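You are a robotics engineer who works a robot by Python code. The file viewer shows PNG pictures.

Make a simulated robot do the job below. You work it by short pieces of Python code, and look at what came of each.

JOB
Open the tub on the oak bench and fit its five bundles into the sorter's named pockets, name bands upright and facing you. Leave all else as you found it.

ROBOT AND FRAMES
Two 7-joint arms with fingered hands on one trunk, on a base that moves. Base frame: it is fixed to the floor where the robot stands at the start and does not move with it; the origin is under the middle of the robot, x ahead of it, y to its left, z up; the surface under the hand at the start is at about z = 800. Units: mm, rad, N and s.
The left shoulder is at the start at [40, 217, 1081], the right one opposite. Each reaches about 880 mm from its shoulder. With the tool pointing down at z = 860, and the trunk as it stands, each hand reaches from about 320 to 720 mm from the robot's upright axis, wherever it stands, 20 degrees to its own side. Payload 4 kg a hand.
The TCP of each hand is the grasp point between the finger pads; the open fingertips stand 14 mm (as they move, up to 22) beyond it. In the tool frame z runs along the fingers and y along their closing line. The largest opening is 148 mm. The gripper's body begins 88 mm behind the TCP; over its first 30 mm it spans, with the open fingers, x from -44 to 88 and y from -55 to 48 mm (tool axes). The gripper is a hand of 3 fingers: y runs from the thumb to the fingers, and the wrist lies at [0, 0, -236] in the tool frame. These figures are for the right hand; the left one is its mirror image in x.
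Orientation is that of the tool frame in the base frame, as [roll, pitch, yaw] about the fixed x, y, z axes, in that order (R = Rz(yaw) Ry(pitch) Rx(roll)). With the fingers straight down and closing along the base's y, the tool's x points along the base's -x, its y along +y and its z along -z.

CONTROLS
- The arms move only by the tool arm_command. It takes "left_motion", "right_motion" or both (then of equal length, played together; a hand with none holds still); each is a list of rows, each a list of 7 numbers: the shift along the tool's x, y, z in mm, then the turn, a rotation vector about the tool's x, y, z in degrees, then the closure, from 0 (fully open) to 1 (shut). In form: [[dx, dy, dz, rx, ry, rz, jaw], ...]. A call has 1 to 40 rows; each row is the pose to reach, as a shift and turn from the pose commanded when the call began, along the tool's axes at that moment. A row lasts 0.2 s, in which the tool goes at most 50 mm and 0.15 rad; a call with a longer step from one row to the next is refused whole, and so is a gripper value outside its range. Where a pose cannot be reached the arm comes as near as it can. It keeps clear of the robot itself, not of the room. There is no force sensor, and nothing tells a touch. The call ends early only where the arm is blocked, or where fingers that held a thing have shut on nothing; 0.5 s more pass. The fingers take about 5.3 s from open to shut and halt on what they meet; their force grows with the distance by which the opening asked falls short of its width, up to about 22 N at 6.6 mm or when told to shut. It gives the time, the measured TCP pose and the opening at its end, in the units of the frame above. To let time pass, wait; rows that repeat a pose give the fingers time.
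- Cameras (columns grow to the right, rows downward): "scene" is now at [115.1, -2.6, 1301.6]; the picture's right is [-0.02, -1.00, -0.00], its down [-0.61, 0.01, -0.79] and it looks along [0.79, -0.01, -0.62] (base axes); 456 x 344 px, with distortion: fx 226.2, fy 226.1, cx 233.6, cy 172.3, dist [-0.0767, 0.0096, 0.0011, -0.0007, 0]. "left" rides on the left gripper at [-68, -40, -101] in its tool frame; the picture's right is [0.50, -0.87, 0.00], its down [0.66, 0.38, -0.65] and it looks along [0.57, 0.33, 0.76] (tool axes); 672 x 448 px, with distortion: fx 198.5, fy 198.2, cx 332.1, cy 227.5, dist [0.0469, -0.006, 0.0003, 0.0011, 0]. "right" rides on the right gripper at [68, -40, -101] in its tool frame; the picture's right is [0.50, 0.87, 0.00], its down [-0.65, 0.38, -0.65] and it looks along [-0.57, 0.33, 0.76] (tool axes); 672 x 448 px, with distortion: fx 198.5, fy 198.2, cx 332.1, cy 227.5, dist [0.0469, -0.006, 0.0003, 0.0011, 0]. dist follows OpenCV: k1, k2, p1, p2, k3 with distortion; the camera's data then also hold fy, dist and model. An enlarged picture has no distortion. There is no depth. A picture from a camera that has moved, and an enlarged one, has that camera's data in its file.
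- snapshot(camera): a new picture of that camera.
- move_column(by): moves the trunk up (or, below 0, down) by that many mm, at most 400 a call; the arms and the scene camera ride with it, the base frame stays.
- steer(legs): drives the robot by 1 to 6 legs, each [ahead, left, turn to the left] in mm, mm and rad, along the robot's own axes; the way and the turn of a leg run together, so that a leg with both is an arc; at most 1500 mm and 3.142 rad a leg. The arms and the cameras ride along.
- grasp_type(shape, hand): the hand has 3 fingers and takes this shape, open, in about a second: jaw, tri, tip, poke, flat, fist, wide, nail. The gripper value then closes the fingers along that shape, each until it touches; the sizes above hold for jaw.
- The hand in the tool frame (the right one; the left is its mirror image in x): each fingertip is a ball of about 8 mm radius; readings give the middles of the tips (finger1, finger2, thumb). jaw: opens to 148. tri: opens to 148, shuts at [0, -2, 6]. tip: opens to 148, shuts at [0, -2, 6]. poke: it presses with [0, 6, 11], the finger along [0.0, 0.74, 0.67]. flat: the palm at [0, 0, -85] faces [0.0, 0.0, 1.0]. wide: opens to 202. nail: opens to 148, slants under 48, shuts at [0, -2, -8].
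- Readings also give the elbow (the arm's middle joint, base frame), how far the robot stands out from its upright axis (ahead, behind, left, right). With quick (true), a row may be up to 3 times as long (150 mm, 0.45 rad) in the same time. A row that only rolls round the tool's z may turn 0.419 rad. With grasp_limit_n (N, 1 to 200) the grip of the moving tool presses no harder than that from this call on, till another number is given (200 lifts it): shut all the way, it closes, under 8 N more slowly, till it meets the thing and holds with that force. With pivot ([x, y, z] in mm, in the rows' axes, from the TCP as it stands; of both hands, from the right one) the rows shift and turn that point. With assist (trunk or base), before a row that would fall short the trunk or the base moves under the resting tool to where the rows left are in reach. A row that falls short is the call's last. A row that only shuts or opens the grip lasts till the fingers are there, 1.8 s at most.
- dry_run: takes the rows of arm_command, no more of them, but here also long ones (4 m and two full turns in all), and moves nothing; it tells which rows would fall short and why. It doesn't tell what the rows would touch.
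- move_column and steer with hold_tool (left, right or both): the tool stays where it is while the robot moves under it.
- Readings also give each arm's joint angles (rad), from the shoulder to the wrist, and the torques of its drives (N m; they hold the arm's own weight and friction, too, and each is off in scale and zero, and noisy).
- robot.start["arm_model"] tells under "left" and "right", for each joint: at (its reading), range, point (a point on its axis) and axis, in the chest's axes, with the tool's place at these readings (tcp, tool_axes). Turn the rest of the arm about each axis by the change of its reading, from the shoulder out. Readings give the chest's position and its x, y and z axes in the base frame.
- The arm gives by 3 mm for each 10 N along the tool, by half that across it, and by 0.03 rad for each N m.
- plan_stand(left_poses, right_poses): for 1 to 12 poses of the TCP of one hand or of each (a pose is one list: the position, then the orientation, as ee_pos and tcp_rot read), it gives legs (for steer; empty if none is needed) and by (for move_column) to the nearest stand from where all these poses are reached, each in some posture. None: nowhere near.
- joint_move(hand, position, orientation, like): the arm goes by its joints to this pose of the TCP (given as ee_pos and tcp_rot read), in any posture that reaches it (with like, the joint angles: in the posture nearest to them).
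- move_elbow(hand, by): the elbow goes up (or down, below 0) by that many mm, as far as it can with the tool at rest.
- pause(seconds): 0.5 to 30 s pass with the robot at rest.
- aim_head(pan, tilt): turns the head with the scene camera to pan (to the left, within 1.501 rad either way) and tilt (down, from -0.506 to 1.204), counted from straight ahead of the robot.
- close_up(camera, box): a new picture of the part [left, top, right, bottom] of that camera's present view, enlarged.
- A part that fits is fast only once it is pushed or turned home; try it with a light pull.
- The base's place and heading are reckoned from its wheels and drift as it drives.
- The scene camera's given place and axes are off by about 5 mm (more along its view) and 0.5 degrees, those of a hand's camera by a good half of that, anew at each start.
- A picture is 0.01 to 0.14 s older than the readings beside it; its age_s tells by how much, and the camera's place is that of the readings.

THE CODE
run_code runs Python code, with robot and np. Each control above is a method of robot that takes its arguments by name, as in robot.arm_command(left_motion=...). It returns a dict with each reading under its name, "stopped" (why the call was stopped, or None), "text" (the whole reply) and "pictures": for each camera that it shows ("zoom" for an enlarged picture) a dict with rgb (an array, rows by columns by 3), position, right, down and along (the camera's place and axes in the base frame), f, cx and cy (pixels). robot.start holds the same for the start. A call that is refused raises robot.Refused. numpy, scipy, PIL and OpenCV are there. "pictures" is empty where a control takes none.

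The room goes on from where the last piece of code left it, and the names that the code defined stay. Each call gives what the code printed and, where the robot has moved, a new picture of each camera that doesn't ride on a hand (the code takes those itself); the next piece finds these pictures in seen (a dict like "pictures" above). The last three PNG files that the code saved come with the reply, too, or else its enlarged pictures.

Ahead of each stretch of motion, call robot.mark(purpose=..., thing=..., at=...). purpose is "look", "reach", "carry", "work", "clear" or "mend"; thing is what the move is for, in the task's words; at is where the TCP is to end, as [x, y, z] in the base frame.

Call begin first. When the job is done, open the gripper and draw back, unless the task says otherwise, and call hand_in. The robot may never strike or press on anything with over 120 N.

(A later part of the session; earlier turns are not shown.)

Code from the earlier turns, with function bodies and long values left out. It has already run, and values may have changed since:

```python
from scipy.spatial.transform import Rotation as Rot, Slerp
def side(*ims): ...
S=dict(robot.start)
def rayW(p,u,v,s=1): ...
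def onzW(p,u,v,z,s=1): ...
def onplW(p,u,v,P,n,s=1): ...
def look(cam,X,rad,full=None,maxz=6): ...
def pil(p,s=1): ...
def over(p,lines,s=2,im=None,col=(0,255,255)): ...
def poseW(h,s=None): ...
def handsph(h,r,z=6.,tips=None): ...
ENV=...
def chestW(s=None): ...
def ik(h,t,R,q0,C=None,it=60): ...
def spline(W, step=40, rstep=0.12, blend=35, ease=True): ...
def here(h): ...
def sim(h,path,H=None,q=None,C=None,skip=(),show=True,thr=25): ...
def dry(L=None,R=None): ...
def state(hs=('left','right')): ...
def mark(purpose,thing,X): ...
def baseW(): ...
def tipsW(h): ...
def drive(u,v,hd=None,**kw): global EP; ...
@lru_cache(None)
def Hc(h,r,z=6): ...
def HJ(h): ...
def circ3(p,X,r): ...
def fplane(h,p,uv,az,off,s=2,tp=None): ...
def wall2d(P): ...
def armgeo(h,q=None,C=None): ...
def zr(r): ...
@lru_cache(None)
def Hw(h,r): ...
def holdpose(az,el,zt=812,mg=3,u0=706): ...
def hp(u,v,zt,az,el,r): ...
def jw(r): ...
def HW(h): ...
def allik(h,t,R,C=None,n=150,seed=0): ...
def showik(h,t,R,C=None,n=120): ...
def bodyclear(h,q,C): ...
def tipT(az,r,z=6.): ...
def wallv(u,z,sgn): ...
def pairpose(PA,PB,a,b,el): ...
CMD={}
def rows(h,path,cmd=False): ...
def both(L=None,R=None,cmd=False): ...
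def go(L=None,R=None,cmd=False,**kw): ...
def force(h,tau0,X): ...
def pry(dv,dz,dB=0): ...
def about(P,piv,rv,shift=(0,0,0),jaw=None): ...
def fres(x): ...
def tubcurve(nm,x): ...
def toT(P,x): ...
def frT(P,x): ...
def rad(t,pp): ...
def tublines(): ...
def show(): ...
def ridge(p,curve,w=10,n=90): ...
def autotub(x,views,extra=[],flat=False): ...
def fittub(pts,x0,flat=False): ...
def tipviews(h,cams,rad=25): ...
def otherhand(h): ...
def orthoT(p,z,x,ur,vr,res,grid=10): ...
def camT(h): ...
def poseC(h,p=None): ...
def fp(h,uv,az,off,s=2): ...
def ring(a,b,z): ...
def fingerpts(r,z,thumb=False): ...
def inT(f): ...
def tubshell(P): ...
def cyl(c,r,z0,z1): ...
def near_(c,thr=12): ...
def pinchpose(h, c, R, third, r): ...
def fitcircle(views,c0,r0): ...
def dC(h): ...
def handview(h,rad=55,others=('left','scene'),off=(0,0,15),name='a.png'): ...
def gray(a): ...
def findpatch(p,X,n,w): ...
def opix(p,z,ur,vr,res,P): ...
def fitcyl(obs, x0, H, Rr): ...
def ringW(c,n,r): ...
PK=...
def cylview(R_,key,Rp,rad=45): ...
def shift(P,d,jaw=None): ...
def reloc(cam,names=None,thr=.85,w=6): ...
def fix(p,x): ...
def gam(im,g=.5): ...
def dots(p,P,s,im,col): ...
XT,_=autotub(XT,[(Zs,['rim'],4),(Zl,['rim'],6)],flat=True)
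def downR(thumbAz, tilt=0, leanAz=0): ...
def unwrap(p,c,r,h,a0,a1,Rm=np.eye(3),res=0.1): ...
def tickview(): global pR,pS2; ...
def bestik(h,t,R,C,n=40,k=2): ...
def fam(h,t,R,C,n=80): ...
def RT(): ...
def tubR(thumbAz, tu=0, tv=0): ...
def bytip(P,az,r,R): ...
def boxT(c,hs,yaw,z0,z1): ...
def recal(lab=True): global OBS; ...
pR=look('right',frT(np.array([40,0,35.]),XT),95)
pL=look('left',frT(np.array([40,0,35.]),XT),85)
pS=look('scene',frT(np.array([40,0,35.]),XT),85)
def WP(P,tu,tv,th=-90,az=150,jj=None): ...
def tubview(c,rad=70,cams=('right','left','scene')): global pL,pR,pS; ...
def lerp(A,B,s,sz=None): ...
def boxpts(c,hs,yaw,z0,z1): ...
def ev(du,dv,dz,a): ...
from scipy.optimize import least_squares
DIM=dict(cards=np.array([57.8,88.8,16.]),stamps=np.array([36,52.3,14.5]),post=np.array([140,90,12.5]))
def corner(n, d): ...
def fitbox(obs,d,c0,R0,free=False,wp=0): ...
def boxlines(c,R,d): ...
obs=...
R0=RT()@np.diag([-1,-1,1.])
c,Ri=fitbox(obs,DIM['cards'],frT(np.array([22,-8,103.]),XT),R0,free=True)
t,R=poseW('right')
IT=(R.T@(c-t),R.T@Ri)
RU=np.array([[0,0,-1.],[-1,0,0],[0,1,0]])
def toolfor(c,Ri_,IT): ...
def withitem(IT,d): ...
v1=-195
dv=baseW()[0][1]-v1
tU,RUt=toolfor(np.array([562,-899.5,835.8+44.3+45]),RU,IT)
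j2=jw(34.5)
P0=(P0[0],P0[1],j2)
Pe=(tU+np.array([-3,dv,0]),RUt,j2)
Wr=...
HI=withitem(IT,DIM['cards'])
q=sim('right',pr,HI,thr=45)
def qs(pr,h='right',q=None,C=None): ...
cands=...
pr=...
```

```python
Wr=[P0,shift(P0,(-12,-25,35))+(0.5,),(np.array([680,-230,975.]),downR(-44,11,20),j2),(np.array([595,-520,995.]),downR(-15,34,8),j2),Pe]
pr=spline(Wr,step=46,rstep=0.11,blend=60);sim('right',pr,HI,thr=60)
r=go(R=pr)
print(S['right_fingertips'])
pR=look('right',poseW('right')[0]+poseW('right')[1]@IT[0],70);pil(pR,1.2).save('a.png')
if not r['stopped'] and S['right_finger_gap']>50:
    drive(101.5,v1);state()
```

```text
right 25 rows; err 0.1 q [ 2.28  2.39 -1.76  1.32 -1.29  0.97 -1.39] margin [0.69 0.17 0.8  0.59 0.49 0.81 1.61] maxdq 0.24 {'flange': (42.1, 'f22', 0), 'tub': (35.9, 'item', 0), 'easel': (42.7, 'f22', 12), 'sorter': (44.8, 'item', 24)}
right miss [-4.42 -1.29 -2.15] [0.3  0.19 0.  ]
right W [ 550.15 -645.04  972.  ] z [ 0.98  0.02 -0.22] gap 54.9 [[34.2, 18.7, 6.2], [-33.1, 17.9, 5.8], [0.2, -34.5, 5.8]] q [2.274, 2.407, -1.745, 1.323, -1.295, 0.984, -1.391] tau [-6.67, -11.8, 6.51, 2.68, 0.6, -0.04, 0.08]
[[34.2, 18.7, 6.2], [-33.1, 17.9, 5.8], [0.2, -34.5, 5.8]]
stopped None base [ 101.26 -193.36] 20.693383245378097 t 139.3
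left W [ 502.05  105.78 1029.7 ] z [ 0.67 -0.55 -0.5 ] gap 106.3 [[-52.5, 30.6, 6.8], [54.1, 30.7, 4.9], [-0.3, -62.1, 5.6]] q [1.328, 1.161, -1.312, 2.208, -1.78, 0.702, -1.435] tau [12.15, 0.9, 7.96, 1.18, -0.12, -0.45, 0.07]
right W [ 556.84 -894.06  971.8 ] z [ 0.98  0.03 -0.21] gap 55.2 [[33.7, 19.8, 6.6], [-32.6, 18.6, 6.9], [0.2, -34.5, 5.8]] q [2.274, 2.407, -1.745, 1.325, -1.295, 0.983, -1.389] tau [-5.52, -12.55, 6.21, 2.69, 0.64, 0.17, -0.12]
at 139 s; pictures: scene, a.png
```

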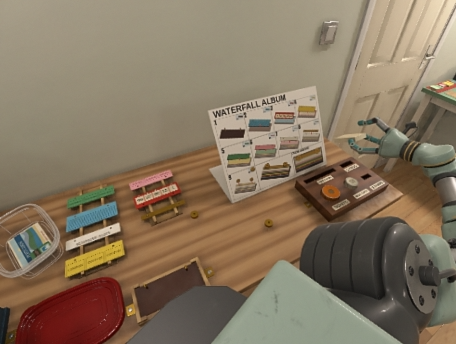

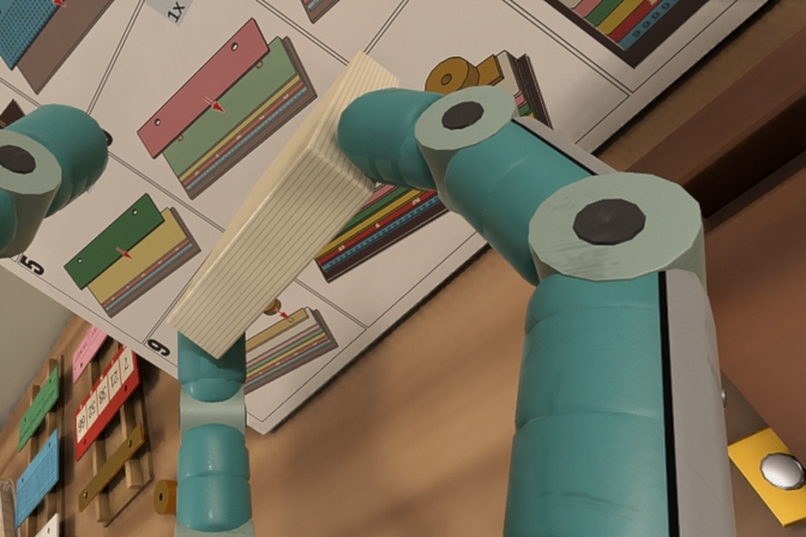

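```python
recal();state(['right'])
t,R=poseW('right');X=t+R@np.array([0,25,35])
pR=look('right',X,70);pS=look('scene',X,80);pL=look('left',X,80)
pil(pR,1.5).save('a.png');pil(pS,2.5).save('b.png')
pT=look('left',frT(np.array([0,0,40.]),XT),140)
over(pT,[tubcurve('rim',XT)],1.5).save('c.png');print(pL is None)
```

```text
['gL', 'gR', 'bL', 'bR', 'wL', 'wR', 'yL', 'yR', 'pL', 'rL', 'tiL', 'tiR', 'miL', 'miR', 'stL', 'stR', 'poL', 'poR', 'caL', 'caR']
rms 0.42 worst [(72, 'tabroot', 'right', 1.1), (43, 'gL', 'right', 1.1), (56, 'sT', 'right', 1.1), (28, 'sT', 'right', 1.0)] epoch 5 [-0.41 -4.5   0.32]
scene [-0.04 -1.3  -5.8   0.51 -0.28 -0.09] sd [0.62 0.89 0.48 0.07 0.06 0.03]
left [-2.14  3.4   6.82  0.18  0.09  0.28] sd [0.59 0.53 0.55 0.13 0.15 0.11]
right [-0.1  -3.52 -0.63  0.07  0.12  0.32] sd [0.51 0.52 0.52 0.08 0.11 0.11]
FD [ 66.98 -48.78   8.47  78.56 -17.07   8.07] [0.23 0.31 0.1  0.48 0.35 0.81 0.18 0.53 0.54 0.13 0.1  0.21 0.38 0.12]
(array([ 101.05, -197.8 ]), np.float64(0.36268334573532196))
right W [ 557.69 -897.81  971.8 ] z [ 0.98  0.03 -0.21] gap 55.2 [[33.7, 19.8, 6.6], [-32.6, 18.6, 6.9], [0.2, -34.5, 5.8]] q [2.274, 2.407, -1.745, 1.325, -1.295, 0.983, -1.389] tau [-5.52, -12.55, 6.21, 2.69, 0.64, 0.17, -0.12]
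True
at 139 s; pictures: a.png, b.png, c.png
```

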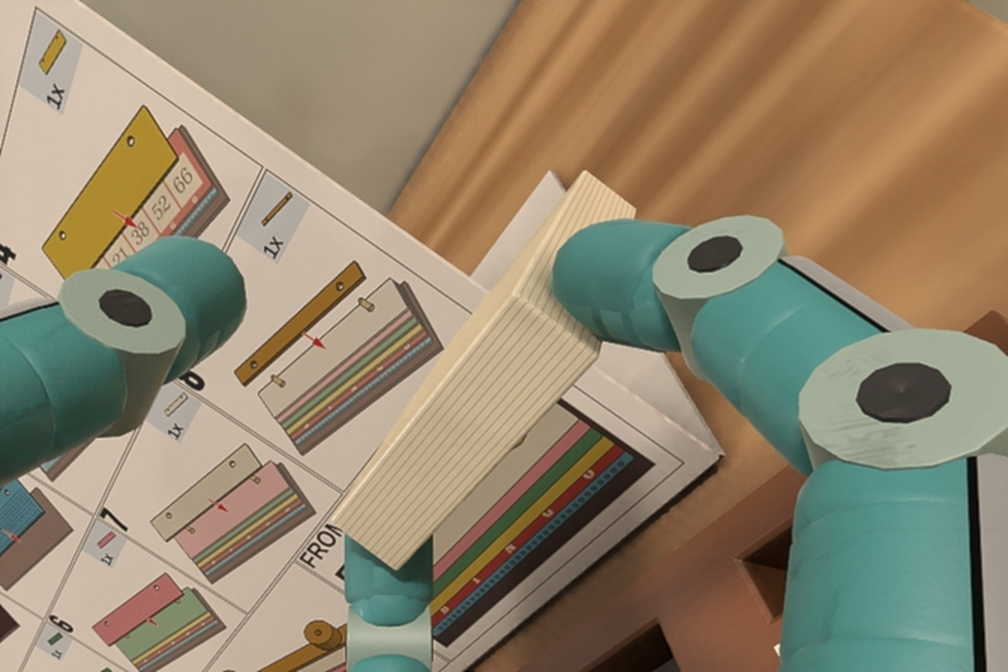

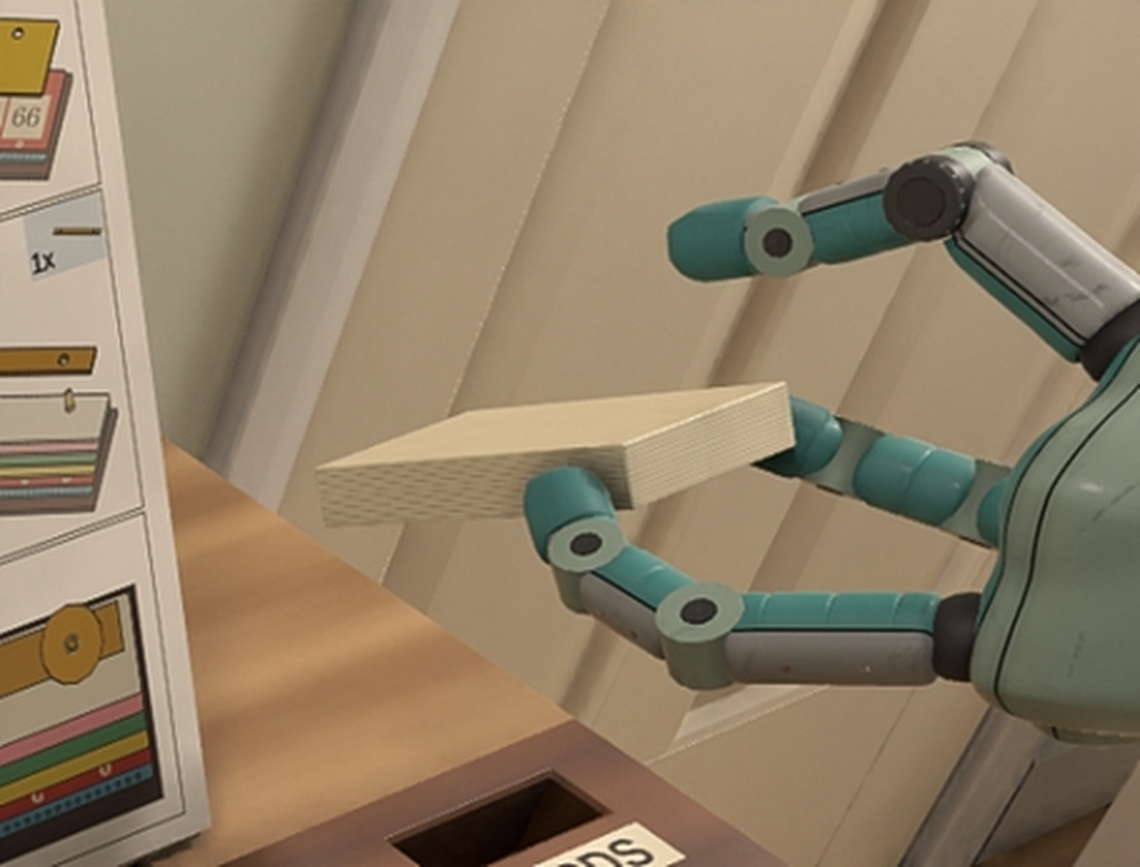

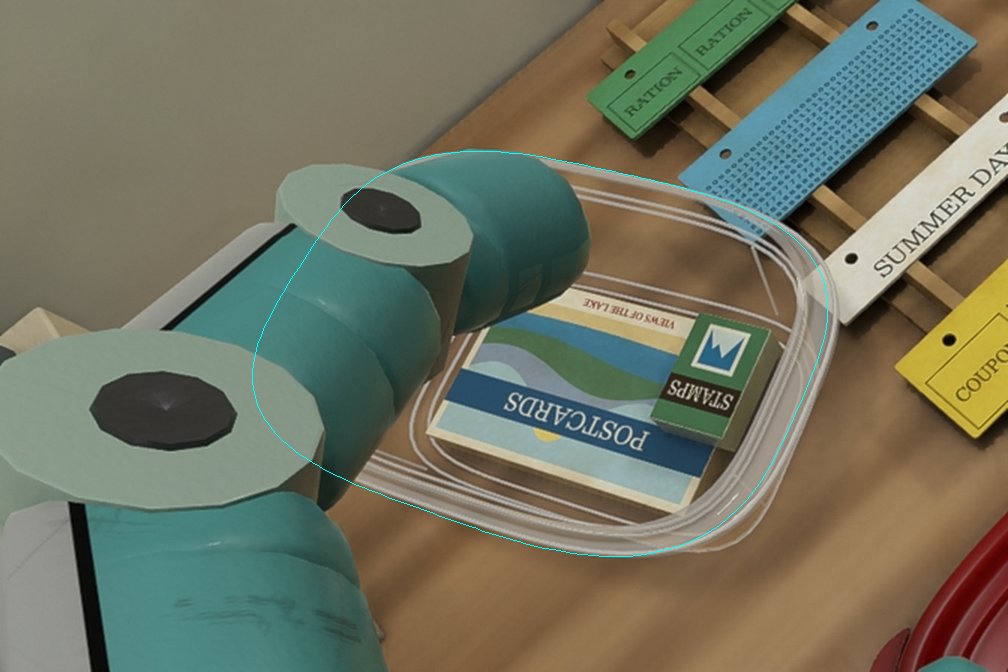

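```python
obs=[(pS,'tl',624,445,2.5),(pS,'TL',633,508,2.5),(pS,'bl',317,467,2.5),(pS,'BL',324,526,2.5),(pS,'tr',786,383,2.5),(pS,'TR',795,443,2.5),(pS,'br',463,411,2.5),
(pR,'tr',514,294,1.5),(pR,'TR',602,346,1.5),(pR,'tl',332,526,1.5),(pR,'TL',395,570,1.5),(pR,'br',584,170,1.5),(pR,'BR',636,207,1.5)]
R0=Rot.from_euler('y',-75,degrees=True).as_matrix()@RU
print(dC('right'))
c,Ri=fitbox(obs,DIM['cards'],X,R0,free=True)
IT=(R.T@(c-t),R.T@Ri);print(IT[0],IT[1].round(3),np.degrees(Rot.from_matrix(Ri@RU.T).as_rotvec()))
print('tips in item',((tipsW('right')-c)@Ri).round(1))
c2,Ri2=fitbox(obs[7:],DIM['cards'],X,R0);print(np.degrees(Rot.from_matrix(Ri2@RU.T).as_rotvec()))
tU,RUt=toolfor(np.array([562,-899.5,835.8+44.3+14]),RU,IT);print(tU,RUt[:,2])
C=chestW();print('d',np.linalg.norm(tU-236*RUt[:,2]-C[0]-C[1]@np.array([40,-217,0])))
P0=here('right');pr=spline([P0,(tU,RUt,P0[2])],step=20,rstep=0.12)
HI=withitem(IT,DIM['cards']);sim('right',pr,HI,thr=60);dry(R=pr)
pS2=look('scene',PK['cards'],60);gam(pil(pS2,2.5),0.5).save('a.png')
```

```text
[-0.55  0.4   0.61]
res [0.3 0.4 1.  0.1 0.1 0.2 1.  0.7 0.9 0.8 0.2 0.3 0.6] c [ 589.01 -897.45  936.8 ] dims [57.71 88.54 15.04]
[ 0.74 27.5  38.06] [[ 1.    0.   -0.01]
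 [ 0.01 -0.37  0.93]
 [-0.   -0.93 -0.37]] [  1.57 -56.02   1.03]
tips in item [[ 32.9  32.2   4.1]
 [-33.4  32.1   3.6]
 [ -1.2  52.8 -45.7]]
res [0.9 1.  0.7 0.9 0.4 0.3] c [ 588.55 -897.56  936.7 ] dims [57.8 88.5 15.8]
[  1.28 -55.74   1.44]
[ 573.52 -898.46  939.62] [ 0.37  0.   -0.93]
d 577.2399354107124
right 10 rows; err 0.0 q [ 1.4   1.92 -1.53  1.12 -1.68  1.37 -0.89] margin [0.69 0.16 0.81 1.08 1.18 1.49 1.61] maxdq 0.11 {'easel': (45.4, 'item', 1), 'sorter': (13.8, 'item', 9), 'table': (49.8, 'item', 9)}
dry: every row is in reach
right fingertips at the last pose, as now bent (base frame): [[196.0, -1066.0, 927.0], [219.0, -1003.0, 927.0], [254.0, -1051.0, 947.0]]
at 139 s; pictures: scene, a.png
```

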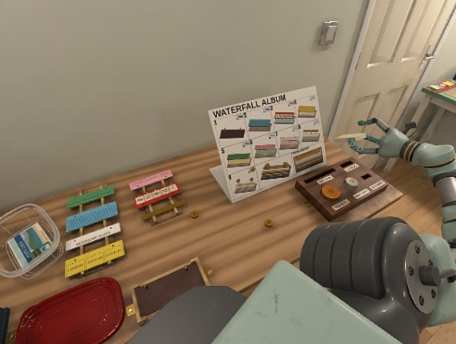

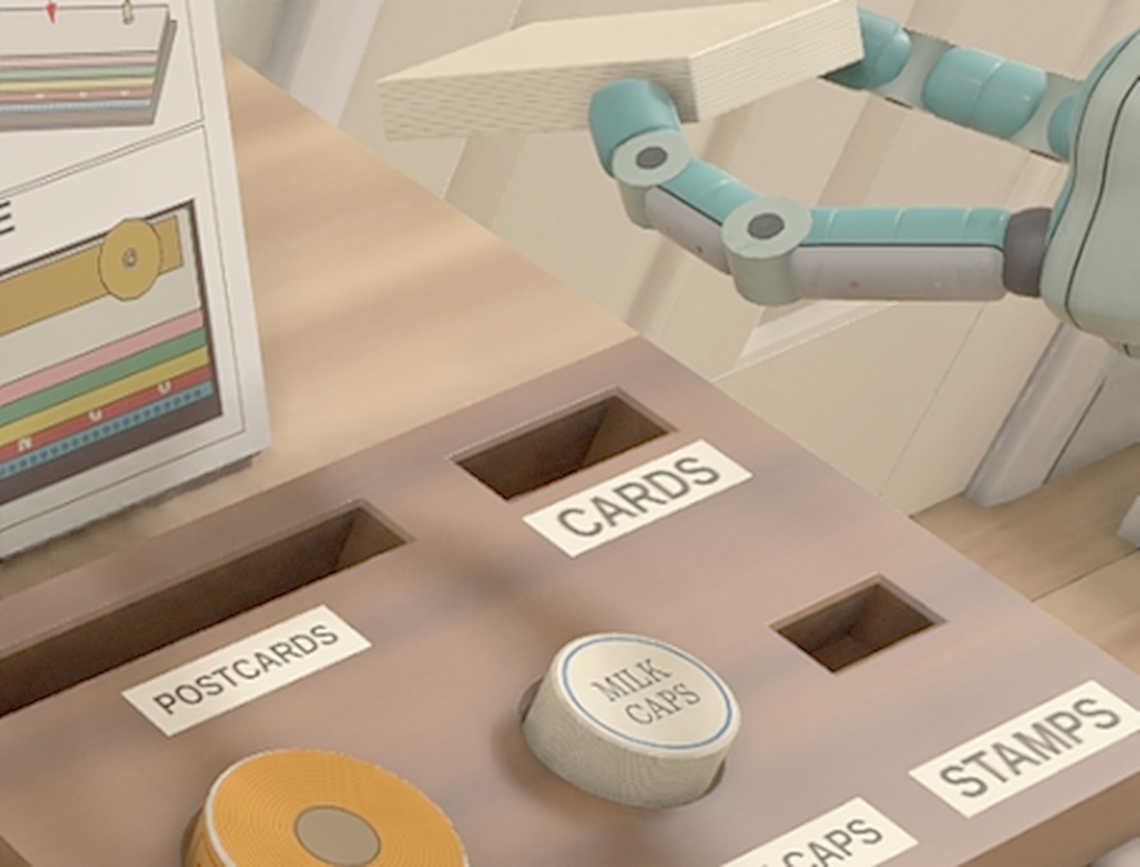

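```python
print('stamps floor',onplW(pS2,848,637,np.array([479.5,-909.3-19,0]),np.array([0,1,0.]),2.5),onplW(pS2,848,637,np.array([479.5+8,0,0]),np.array([1,0,0.]),2.5))
mark('carry','cards bundle',tU-np.array([0,0,40]))
r=go(R=pr)
def slotview(key,rad=65):
    global pR,pS,cP,RP
    x=reloc('right');xs=reloc('scene')
    t,R=poseW('right');cP=t+R@IT[0];RP=R@IT[1];d=DIM[key]
    X=(cP+PK[key])/2+np.array([0,0,d[1]/5])
    pR=look('right',X,rad);pS=look('scene',X,rad)
    if x is not None: pR=fix(pR,x)
    if xs is not None: pS=fix(pS,xs)
    hs=SL[key];rect=np.array([PK[key]+np.array([a*hs[0],b*hs[1],0]) for a,b in ((1,1),(1,-1),(-1,-1),(-1,1),(1,1))])
    gam(pil(pR,2),0.75).save('a.png');gam(pil(pS,2.5),0.75).save('b.png')
    side(over(pR,boxlines(cP,RP,d)+[rect],1.3),over(pS,boxlines(cP,RP,d)+[rect],1.7)).save('c.png')
    print('pred',cP,np.degrees(Rot.from_matrix(RP@RU.T).as_rotvec()))
SL=dict(cards=(10.75,31.5),stamps=(9.75,20.75),post=(9,72.5))
slotview('cards')
```

```text
stamps floor [ 487.63 -928.3   815.07] [ 487.5  -927.99  815.32]
right miss [ 1.47  0.14 -0.02] [-0.12 -0.29 -0.24]
right W [ 574.99 -898.32  939.6 ] z [ 0.37 -0.   -0.93] gap 55.2 [[33.4, 19.0, 6.0], [-32.6, 18.6, 6.9], [0.2, -34.5, 5.8]] q [1.396, 1.941, -1.524, 1.133, -1.672, 1.354, -0.883] tau [-1.55, 3.74, 6.93, -1.85, 0.03, 0.07, -0.02]
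reloc right ['tiL', 'tiR', 'miL'] [-0.51 -1.   -0.74]
reloc scene ['tiL', 'tiR', 'miL', 'miR', 'stL', 'stR', 'poL', 'poR', 'caL', 'caR'] [0.1  0.03 0.09]
pred [ 563.7  -899.4   894.03] [-0.12 -0.29 -0.24]
at 142 s; pictures: scene, a.png, b.png, c.png
```

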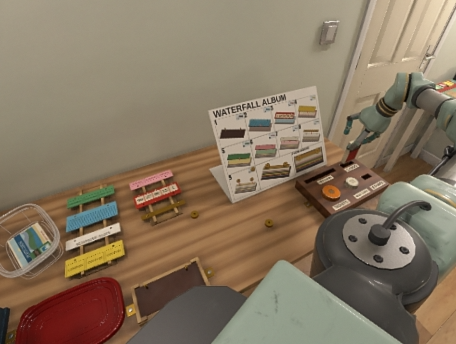

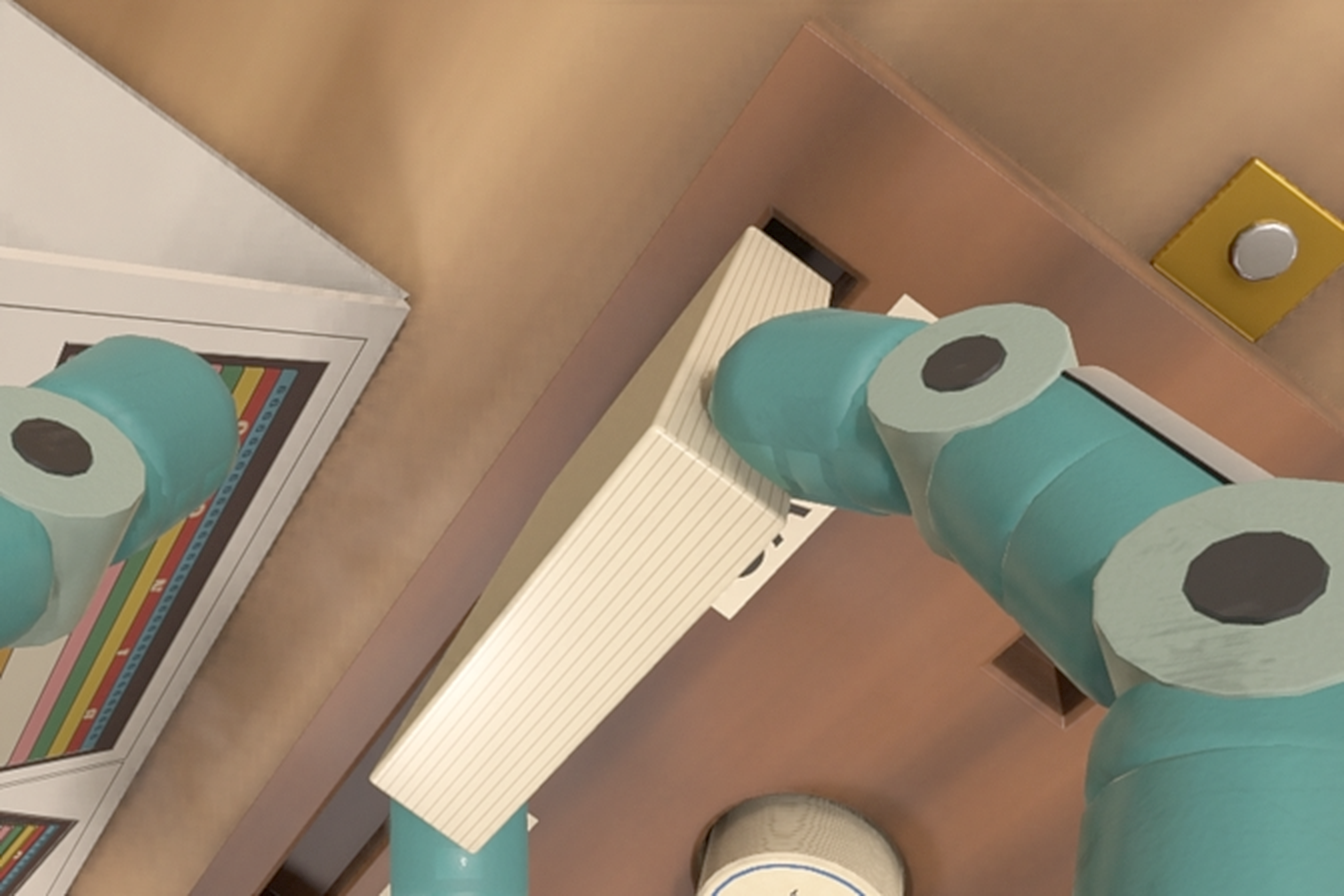

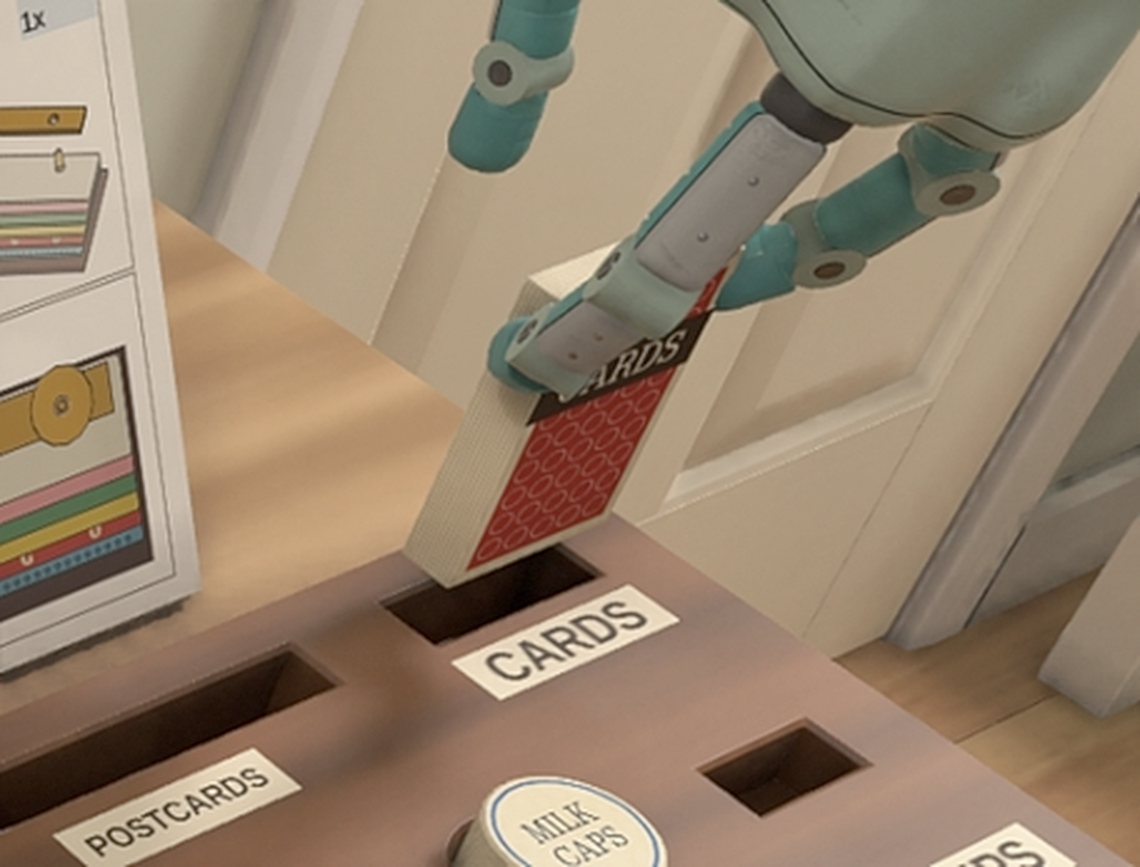

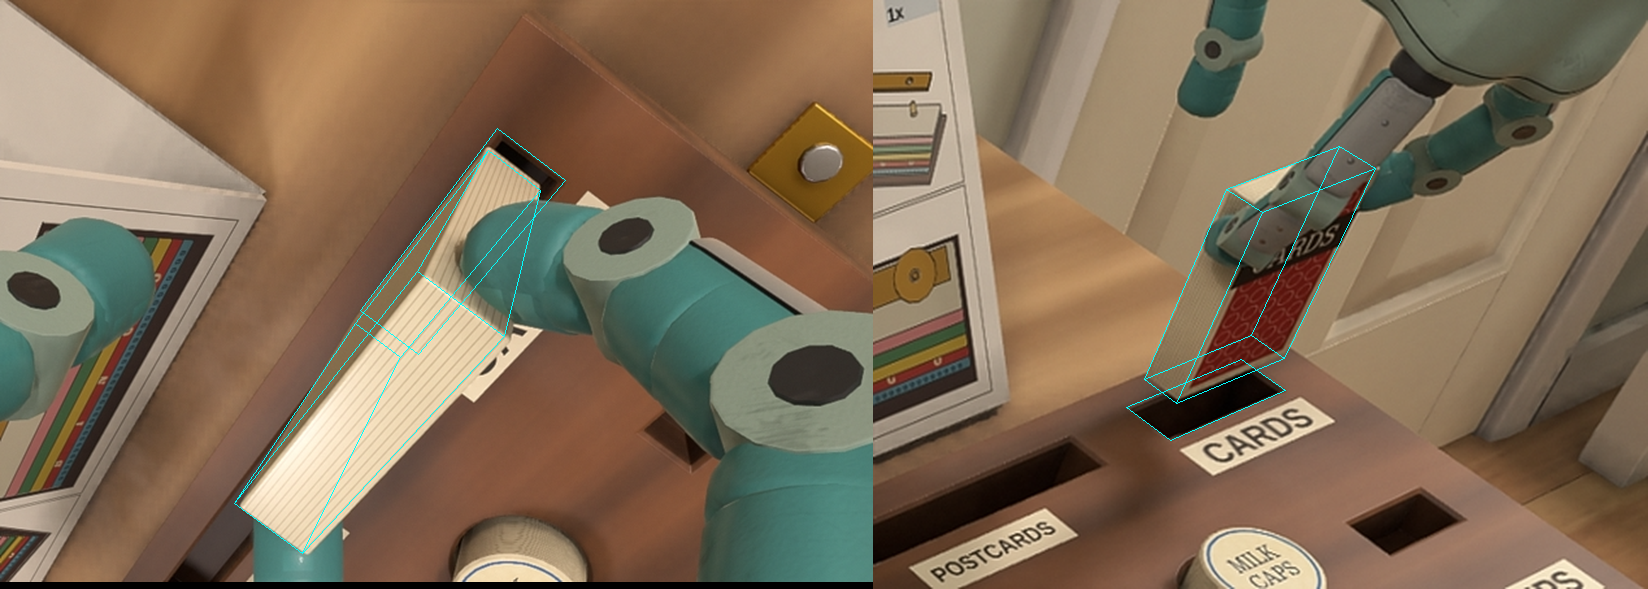

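```python
obs=[(pS,'tl',527,277,2.5),(pS,'bl',403,550,2.5),(pS,'BL',448,587,2.5),(pS,'BR',608,521,2.5),
(pR,'tr',654,426,2),(pR,'TR',786,526,2),(pR,'tl',369,778,2),(pR,'TL',471,854,2),(pR,'br',752,224,2),(pR,'BR',834,285,2),(pR,'bl',550,480,2)]
c,Ri=fitbox(obs,DIM['cards'],cP,RP,free=True)
def report(c,Ri,key):
    b=c-Ri[:,1]*DIM[key][1]/2;e=np.degrees(Rot.from_matrix(Ri@RU.T).as_rotvec());print('bottom',b,'off',b-PK[key],'rot',e);return b,e
b,e=report(c,Ri,'cards')
print([onzW(pR,u,v,835.8,2).round(1) for u,v in ((773,206),(866,278))],[onzW(pS,u,v,835.8,2.5).round(1) for u,v in ((378,603),(435,646),(606,574))])
```

```text
res [0.2 0.2 0.2 0.1 0.3 0.3 0.3 0.4 0.4 0.2 0.6] c [ 563.83 -900.8   894.76] dims [56.85 88.93 15.63]
bottom [ 565.14 -901.59  850.54] off [ 3.14 -2.09 14.73] rot [-1.01 -1.71 -1.02]
[array([ 571.2, -930.7,  835.8]), array([ 551.8, -930.5,  835.8])] [array([ 571.3, -868.2,  835.8]), array([ 552. , -868.1,  835.8]), array([ 551.6, -931. ,  835.8])]
at 142 s; pictures: none, as the robot has not moved
```

```python
DIM['cards']=np.array([57,88.9,15.6]);PK['cards']=np.array([561.6,-899.4,835.8]);SL['cards']=(9.8,31.3)
t,R=poseW('right');IT=(R.T@(c-t),R.T@Ri)
P0=CMD['right'];d=PK['cards']-b;d[2]+=1.0
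P1=about(P0,b,-e,d)
pr=[lerp(P0,P1,0.6,0.35),lerp(P0,P1,1,0.75),P1]
r=go(R=pr,cmd=True)
slotview('cards',55)
```

```text
right miss [ 1.92 -0.52  0.36] [ 0.1   0.09 -0.33]
right W [ 574.51 -898.18  926.  ] z [ 0.34  0.02 -0.94] gap 55.2 [[33.4, 19.0, 6.0], [-32.6, 18.6, 6.9], [0.2, -34.5, 5.8]] q [1.391, 1.909, -1.56, 1.08, -1.641, 1.37, -0.932] tau [-0.19, 3.26, 6.07, -1.63, 0.25, -0.05, 0.04]
reloc right ['tiL', 'tiR', 'miL', 'poL'] [-0.24 -1.69 -1.38]
reloc scene ['tiL', 'tiR', 'miL', 'miR', 'stL', 'stR', 'poL', 'poR', 'caL', 'caR'] [ 0.1  -0.02  0.1 ]
pred [ 561.76 -899.9   881.55] [ 0.22  0.38 -0.09]
at 143 s; pictures: scene, a.png, b.png, c.png
```

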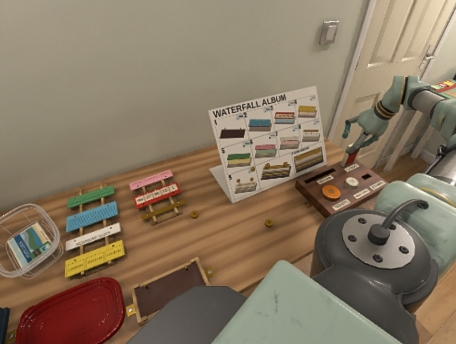

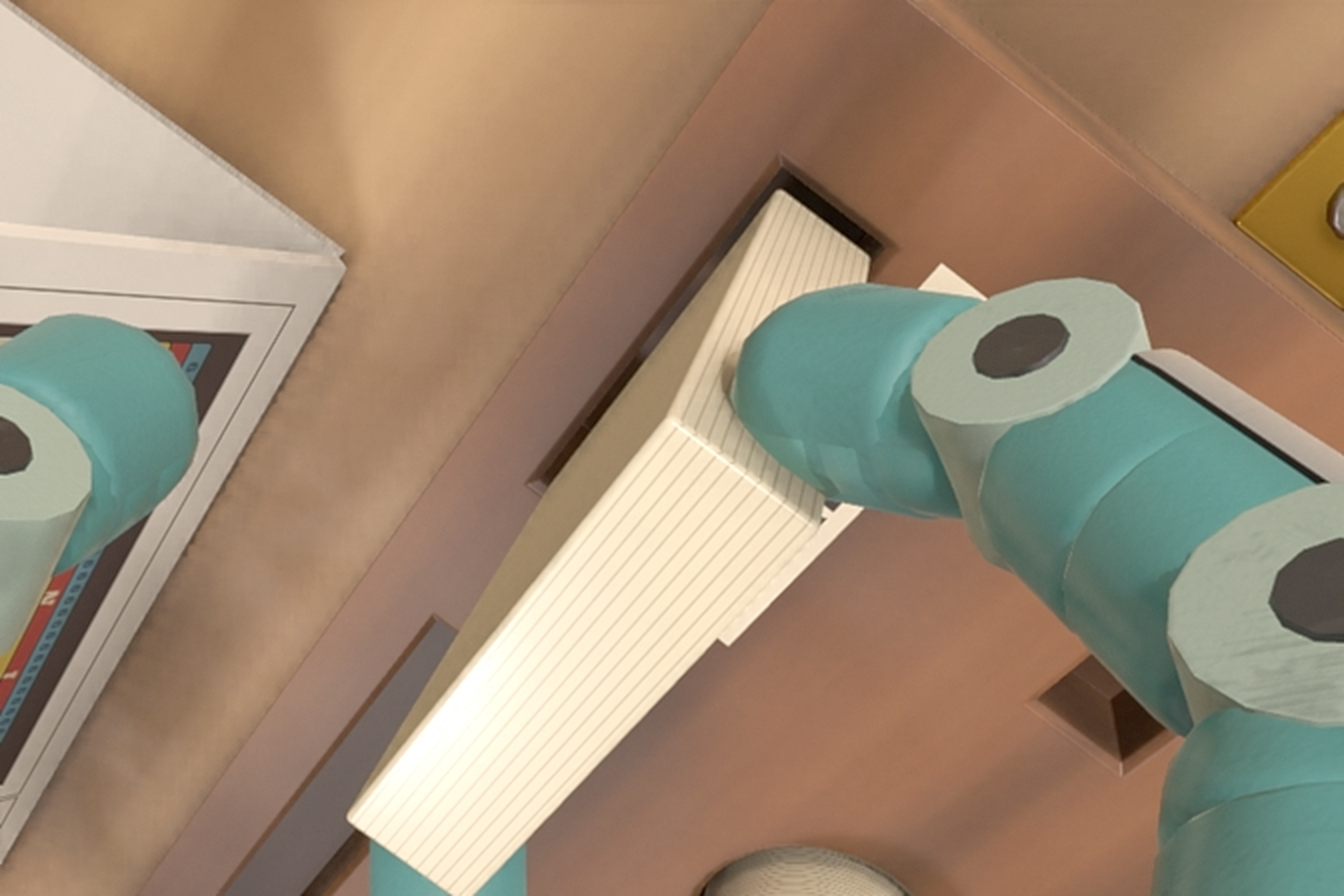

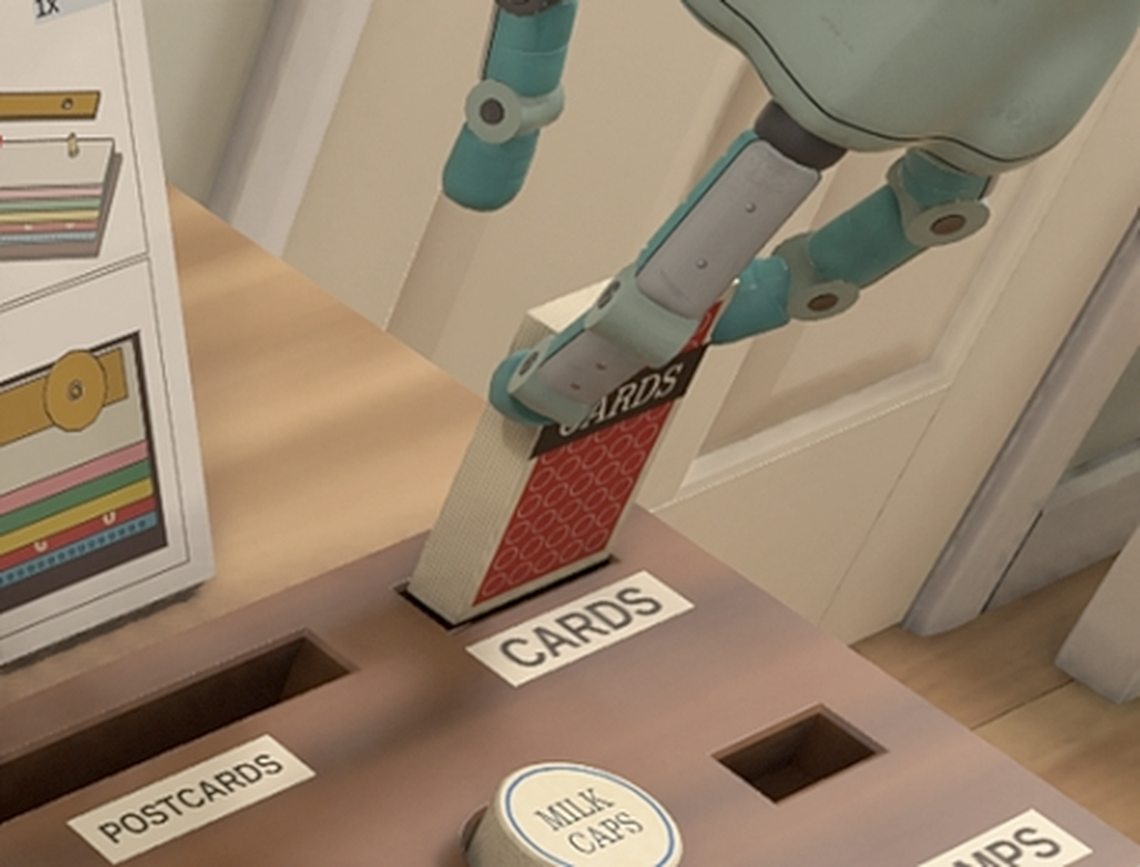

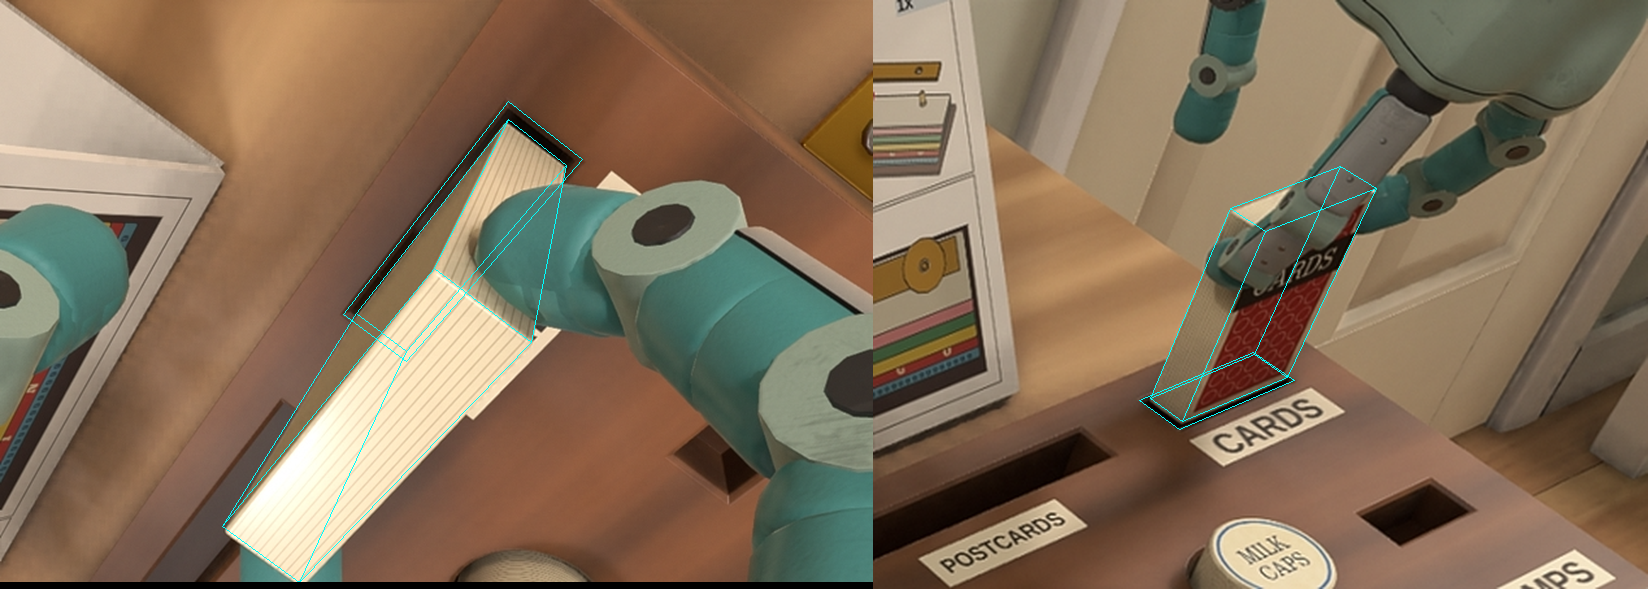

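```python
P0=CMD['right']
pr=[shift(P0,(0,0,-z)) for z in (3,8,15,22,28,32)]
r=go(R=pr,cmd=True)
slotview('cards',60)
```

```text
right miss [ 1.8  -0.78  3.76] [-0.24 -0.09 -0.34]
right W [ 574.4  -898.44  897.4 ] z [ 0.34  0.02 -0.94] gap 55.2 [[33.4, 19.0, 6.0], [-32.6, 18.6, 6.9], [0.2, -34.5, 5.8]] q [1.436, 1.892, -1.689, 1.063, -1.566, 1.272, -0.927] tau [-1.17, 1.82, 4.1, -1.64, 0.06, 0.1, -0.06]
reloc right ['tiL', 'tiR', 'miL', 'stR', 'poL'] [ 1.1  -1.01 -1.37]
reloc scene ['tiL', 'tiR', 'miL', 'miR', 'stL', 'stR', 'poL', 'poR', 'caL', 'caR'] [-0.05  0.03  0.1 ]
pred [ 561.78 -900.42  852.92] [-0.12  0.2  -0.09]
at 145 s; pictures: scene, a.png, b.png, c.png
```

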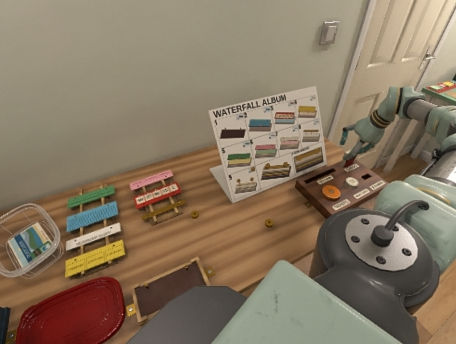

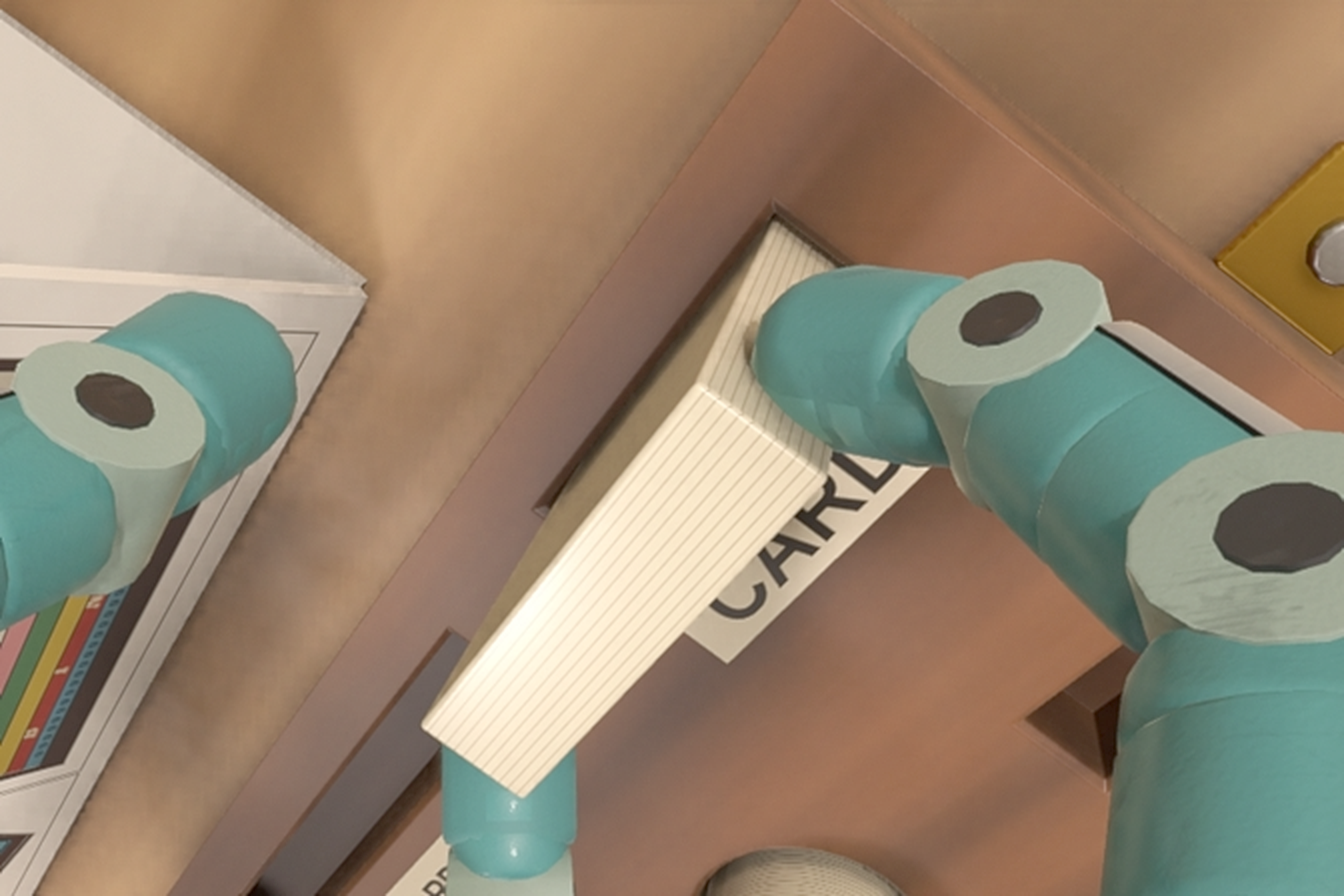

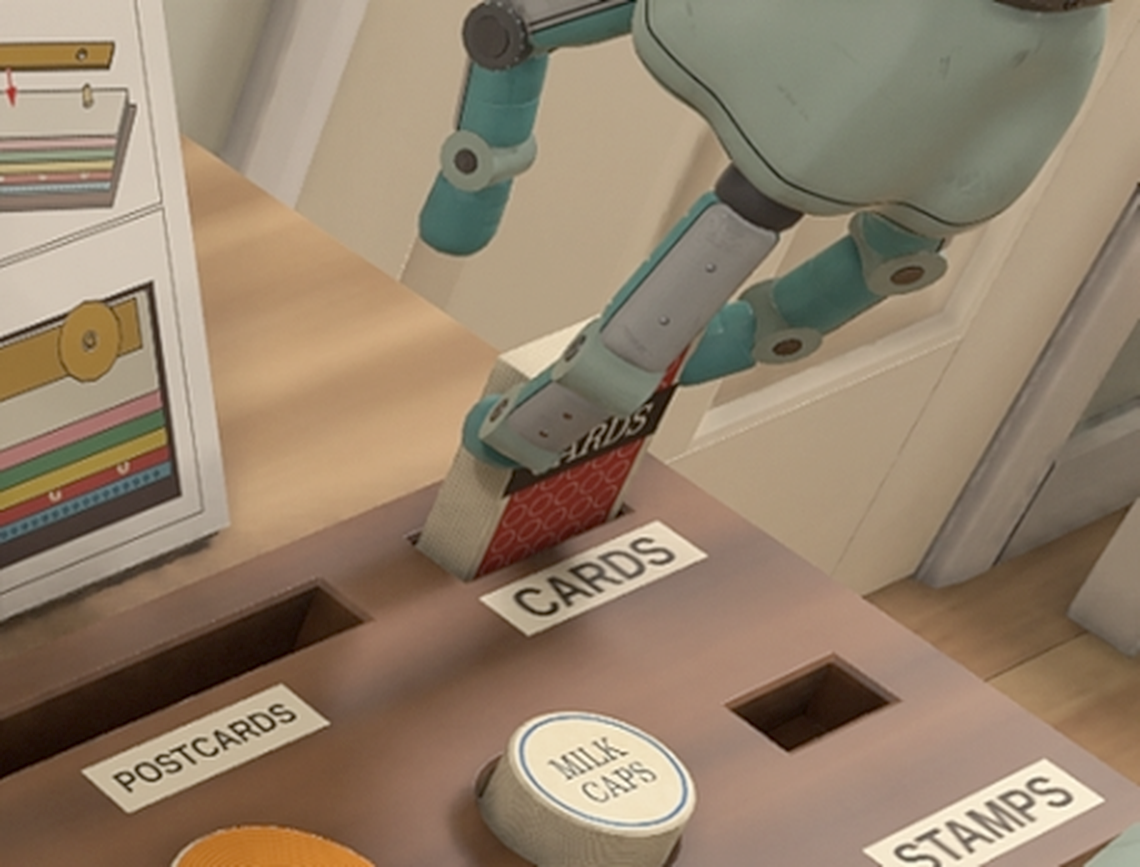

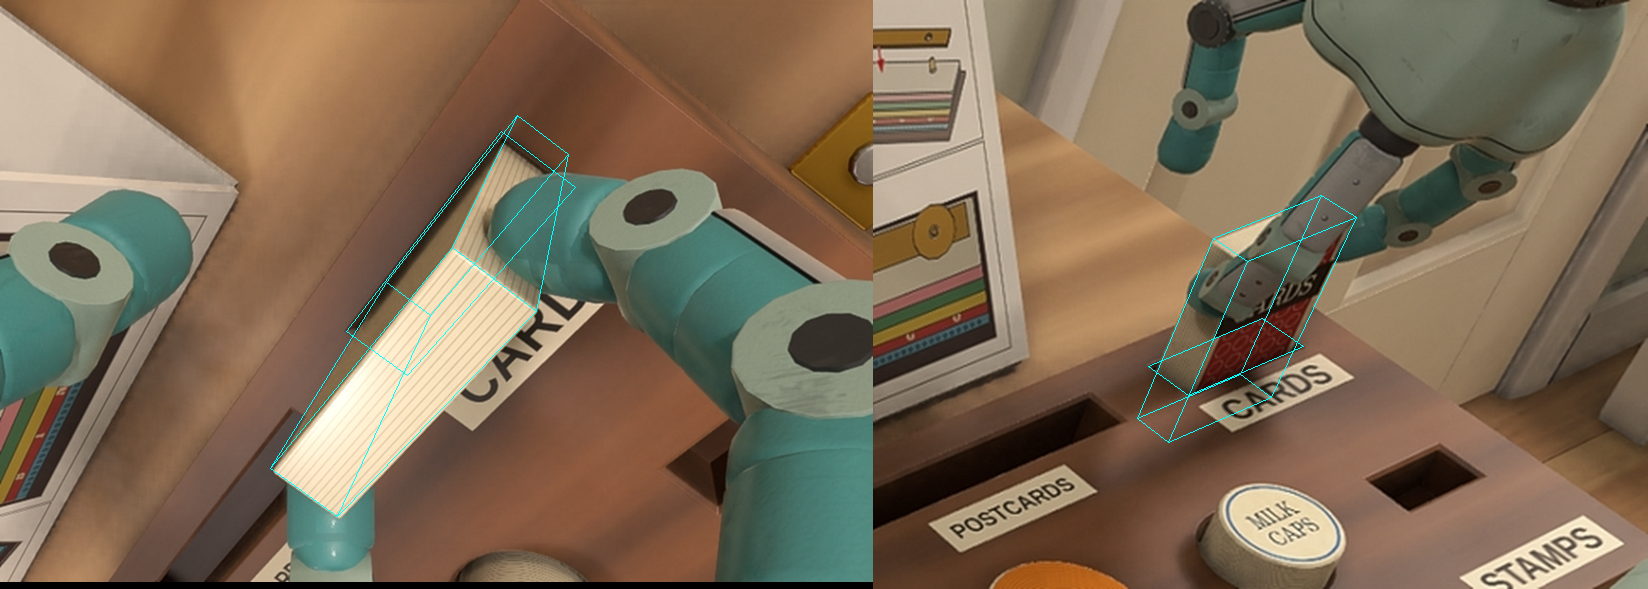

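```python
ENV['stamps']=boxT((-62.2,-14.5),(17.9,26.2),0,17,31.5);ENV['post']=boxT((1,0),(70,45),0,4,17)
def minc(H,t,R,keys=('tub','flange')):
    P=H[0][:,:3]@R.T+t;return min((ENV[k](P)-H[0][:,3]).min() for k in keys)
for vh in (2,-5,-10,-15):
    best=[]
    for r_ in (34,38,42,47):
        for th in range(50,101,10):
            for tu in (6,8,10,12):
                for tv in (-12,-8,-4,0):
                    R=tubR(th,tu,tv);t=bytip((-85.5,vh,37.3),150,r_,R);H=Hc('right',r_)
                    if minc(H,t,R,('post',))<1.2: continue
                    best.append((round(float(minc(H,t,R)),1),r_,th,tu,tv))
    print(vh,[max(b for b in best if b[1]==r_) for r_ in (34,38,42,47)])
print(toT(np.array([t+R@tipT(a,r_) for a in (30,150,-90)]),XT))
p=look('right',PK['post']+np.array([0,50,-15]),50);p=fix(p,reloc('right'));gam(pil(p,1.5),0.5).save('a.png')
```

```text
2 [(-1.1, 34, 90, 10, -12), (-1.2, 38, 70, 10, 0), (-0.3, 42, 60, 10, 0), (0.5, 47, 100, 6, 0)]
-5 [(1.0, 34, 100, 12, -12), (-1.1, 38, 90, 8, -12), (-0.3, 42, 60, 10, 0), (0.0, 47, 60, 8, 0)]
-10 [(1.0, 34, 100, 12, -8), (1.6, 38, 100, 12, -12), (-0.3, 42, 90, 8, -12), (0.4, 47, 70, 8, 0)]
-15 [(0.5, 34, 100, 12, -8), (1.0, 38, 100, 12, -12), (1.2, 42, 100, 10, -12), (0.4, 47, 70, 8, 0)]
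[[ -7.08  -0.86  20.63]
 [-85.5  -15.    37.3 ]
 [-58.27  61.5   31.51]]
reloc right ['tiL', 'tiR', 'miL', 'stR', 'poL'] [ 1.1  -1.01 -1.37]
at 145 s; pictures: lm.png, a.png
```

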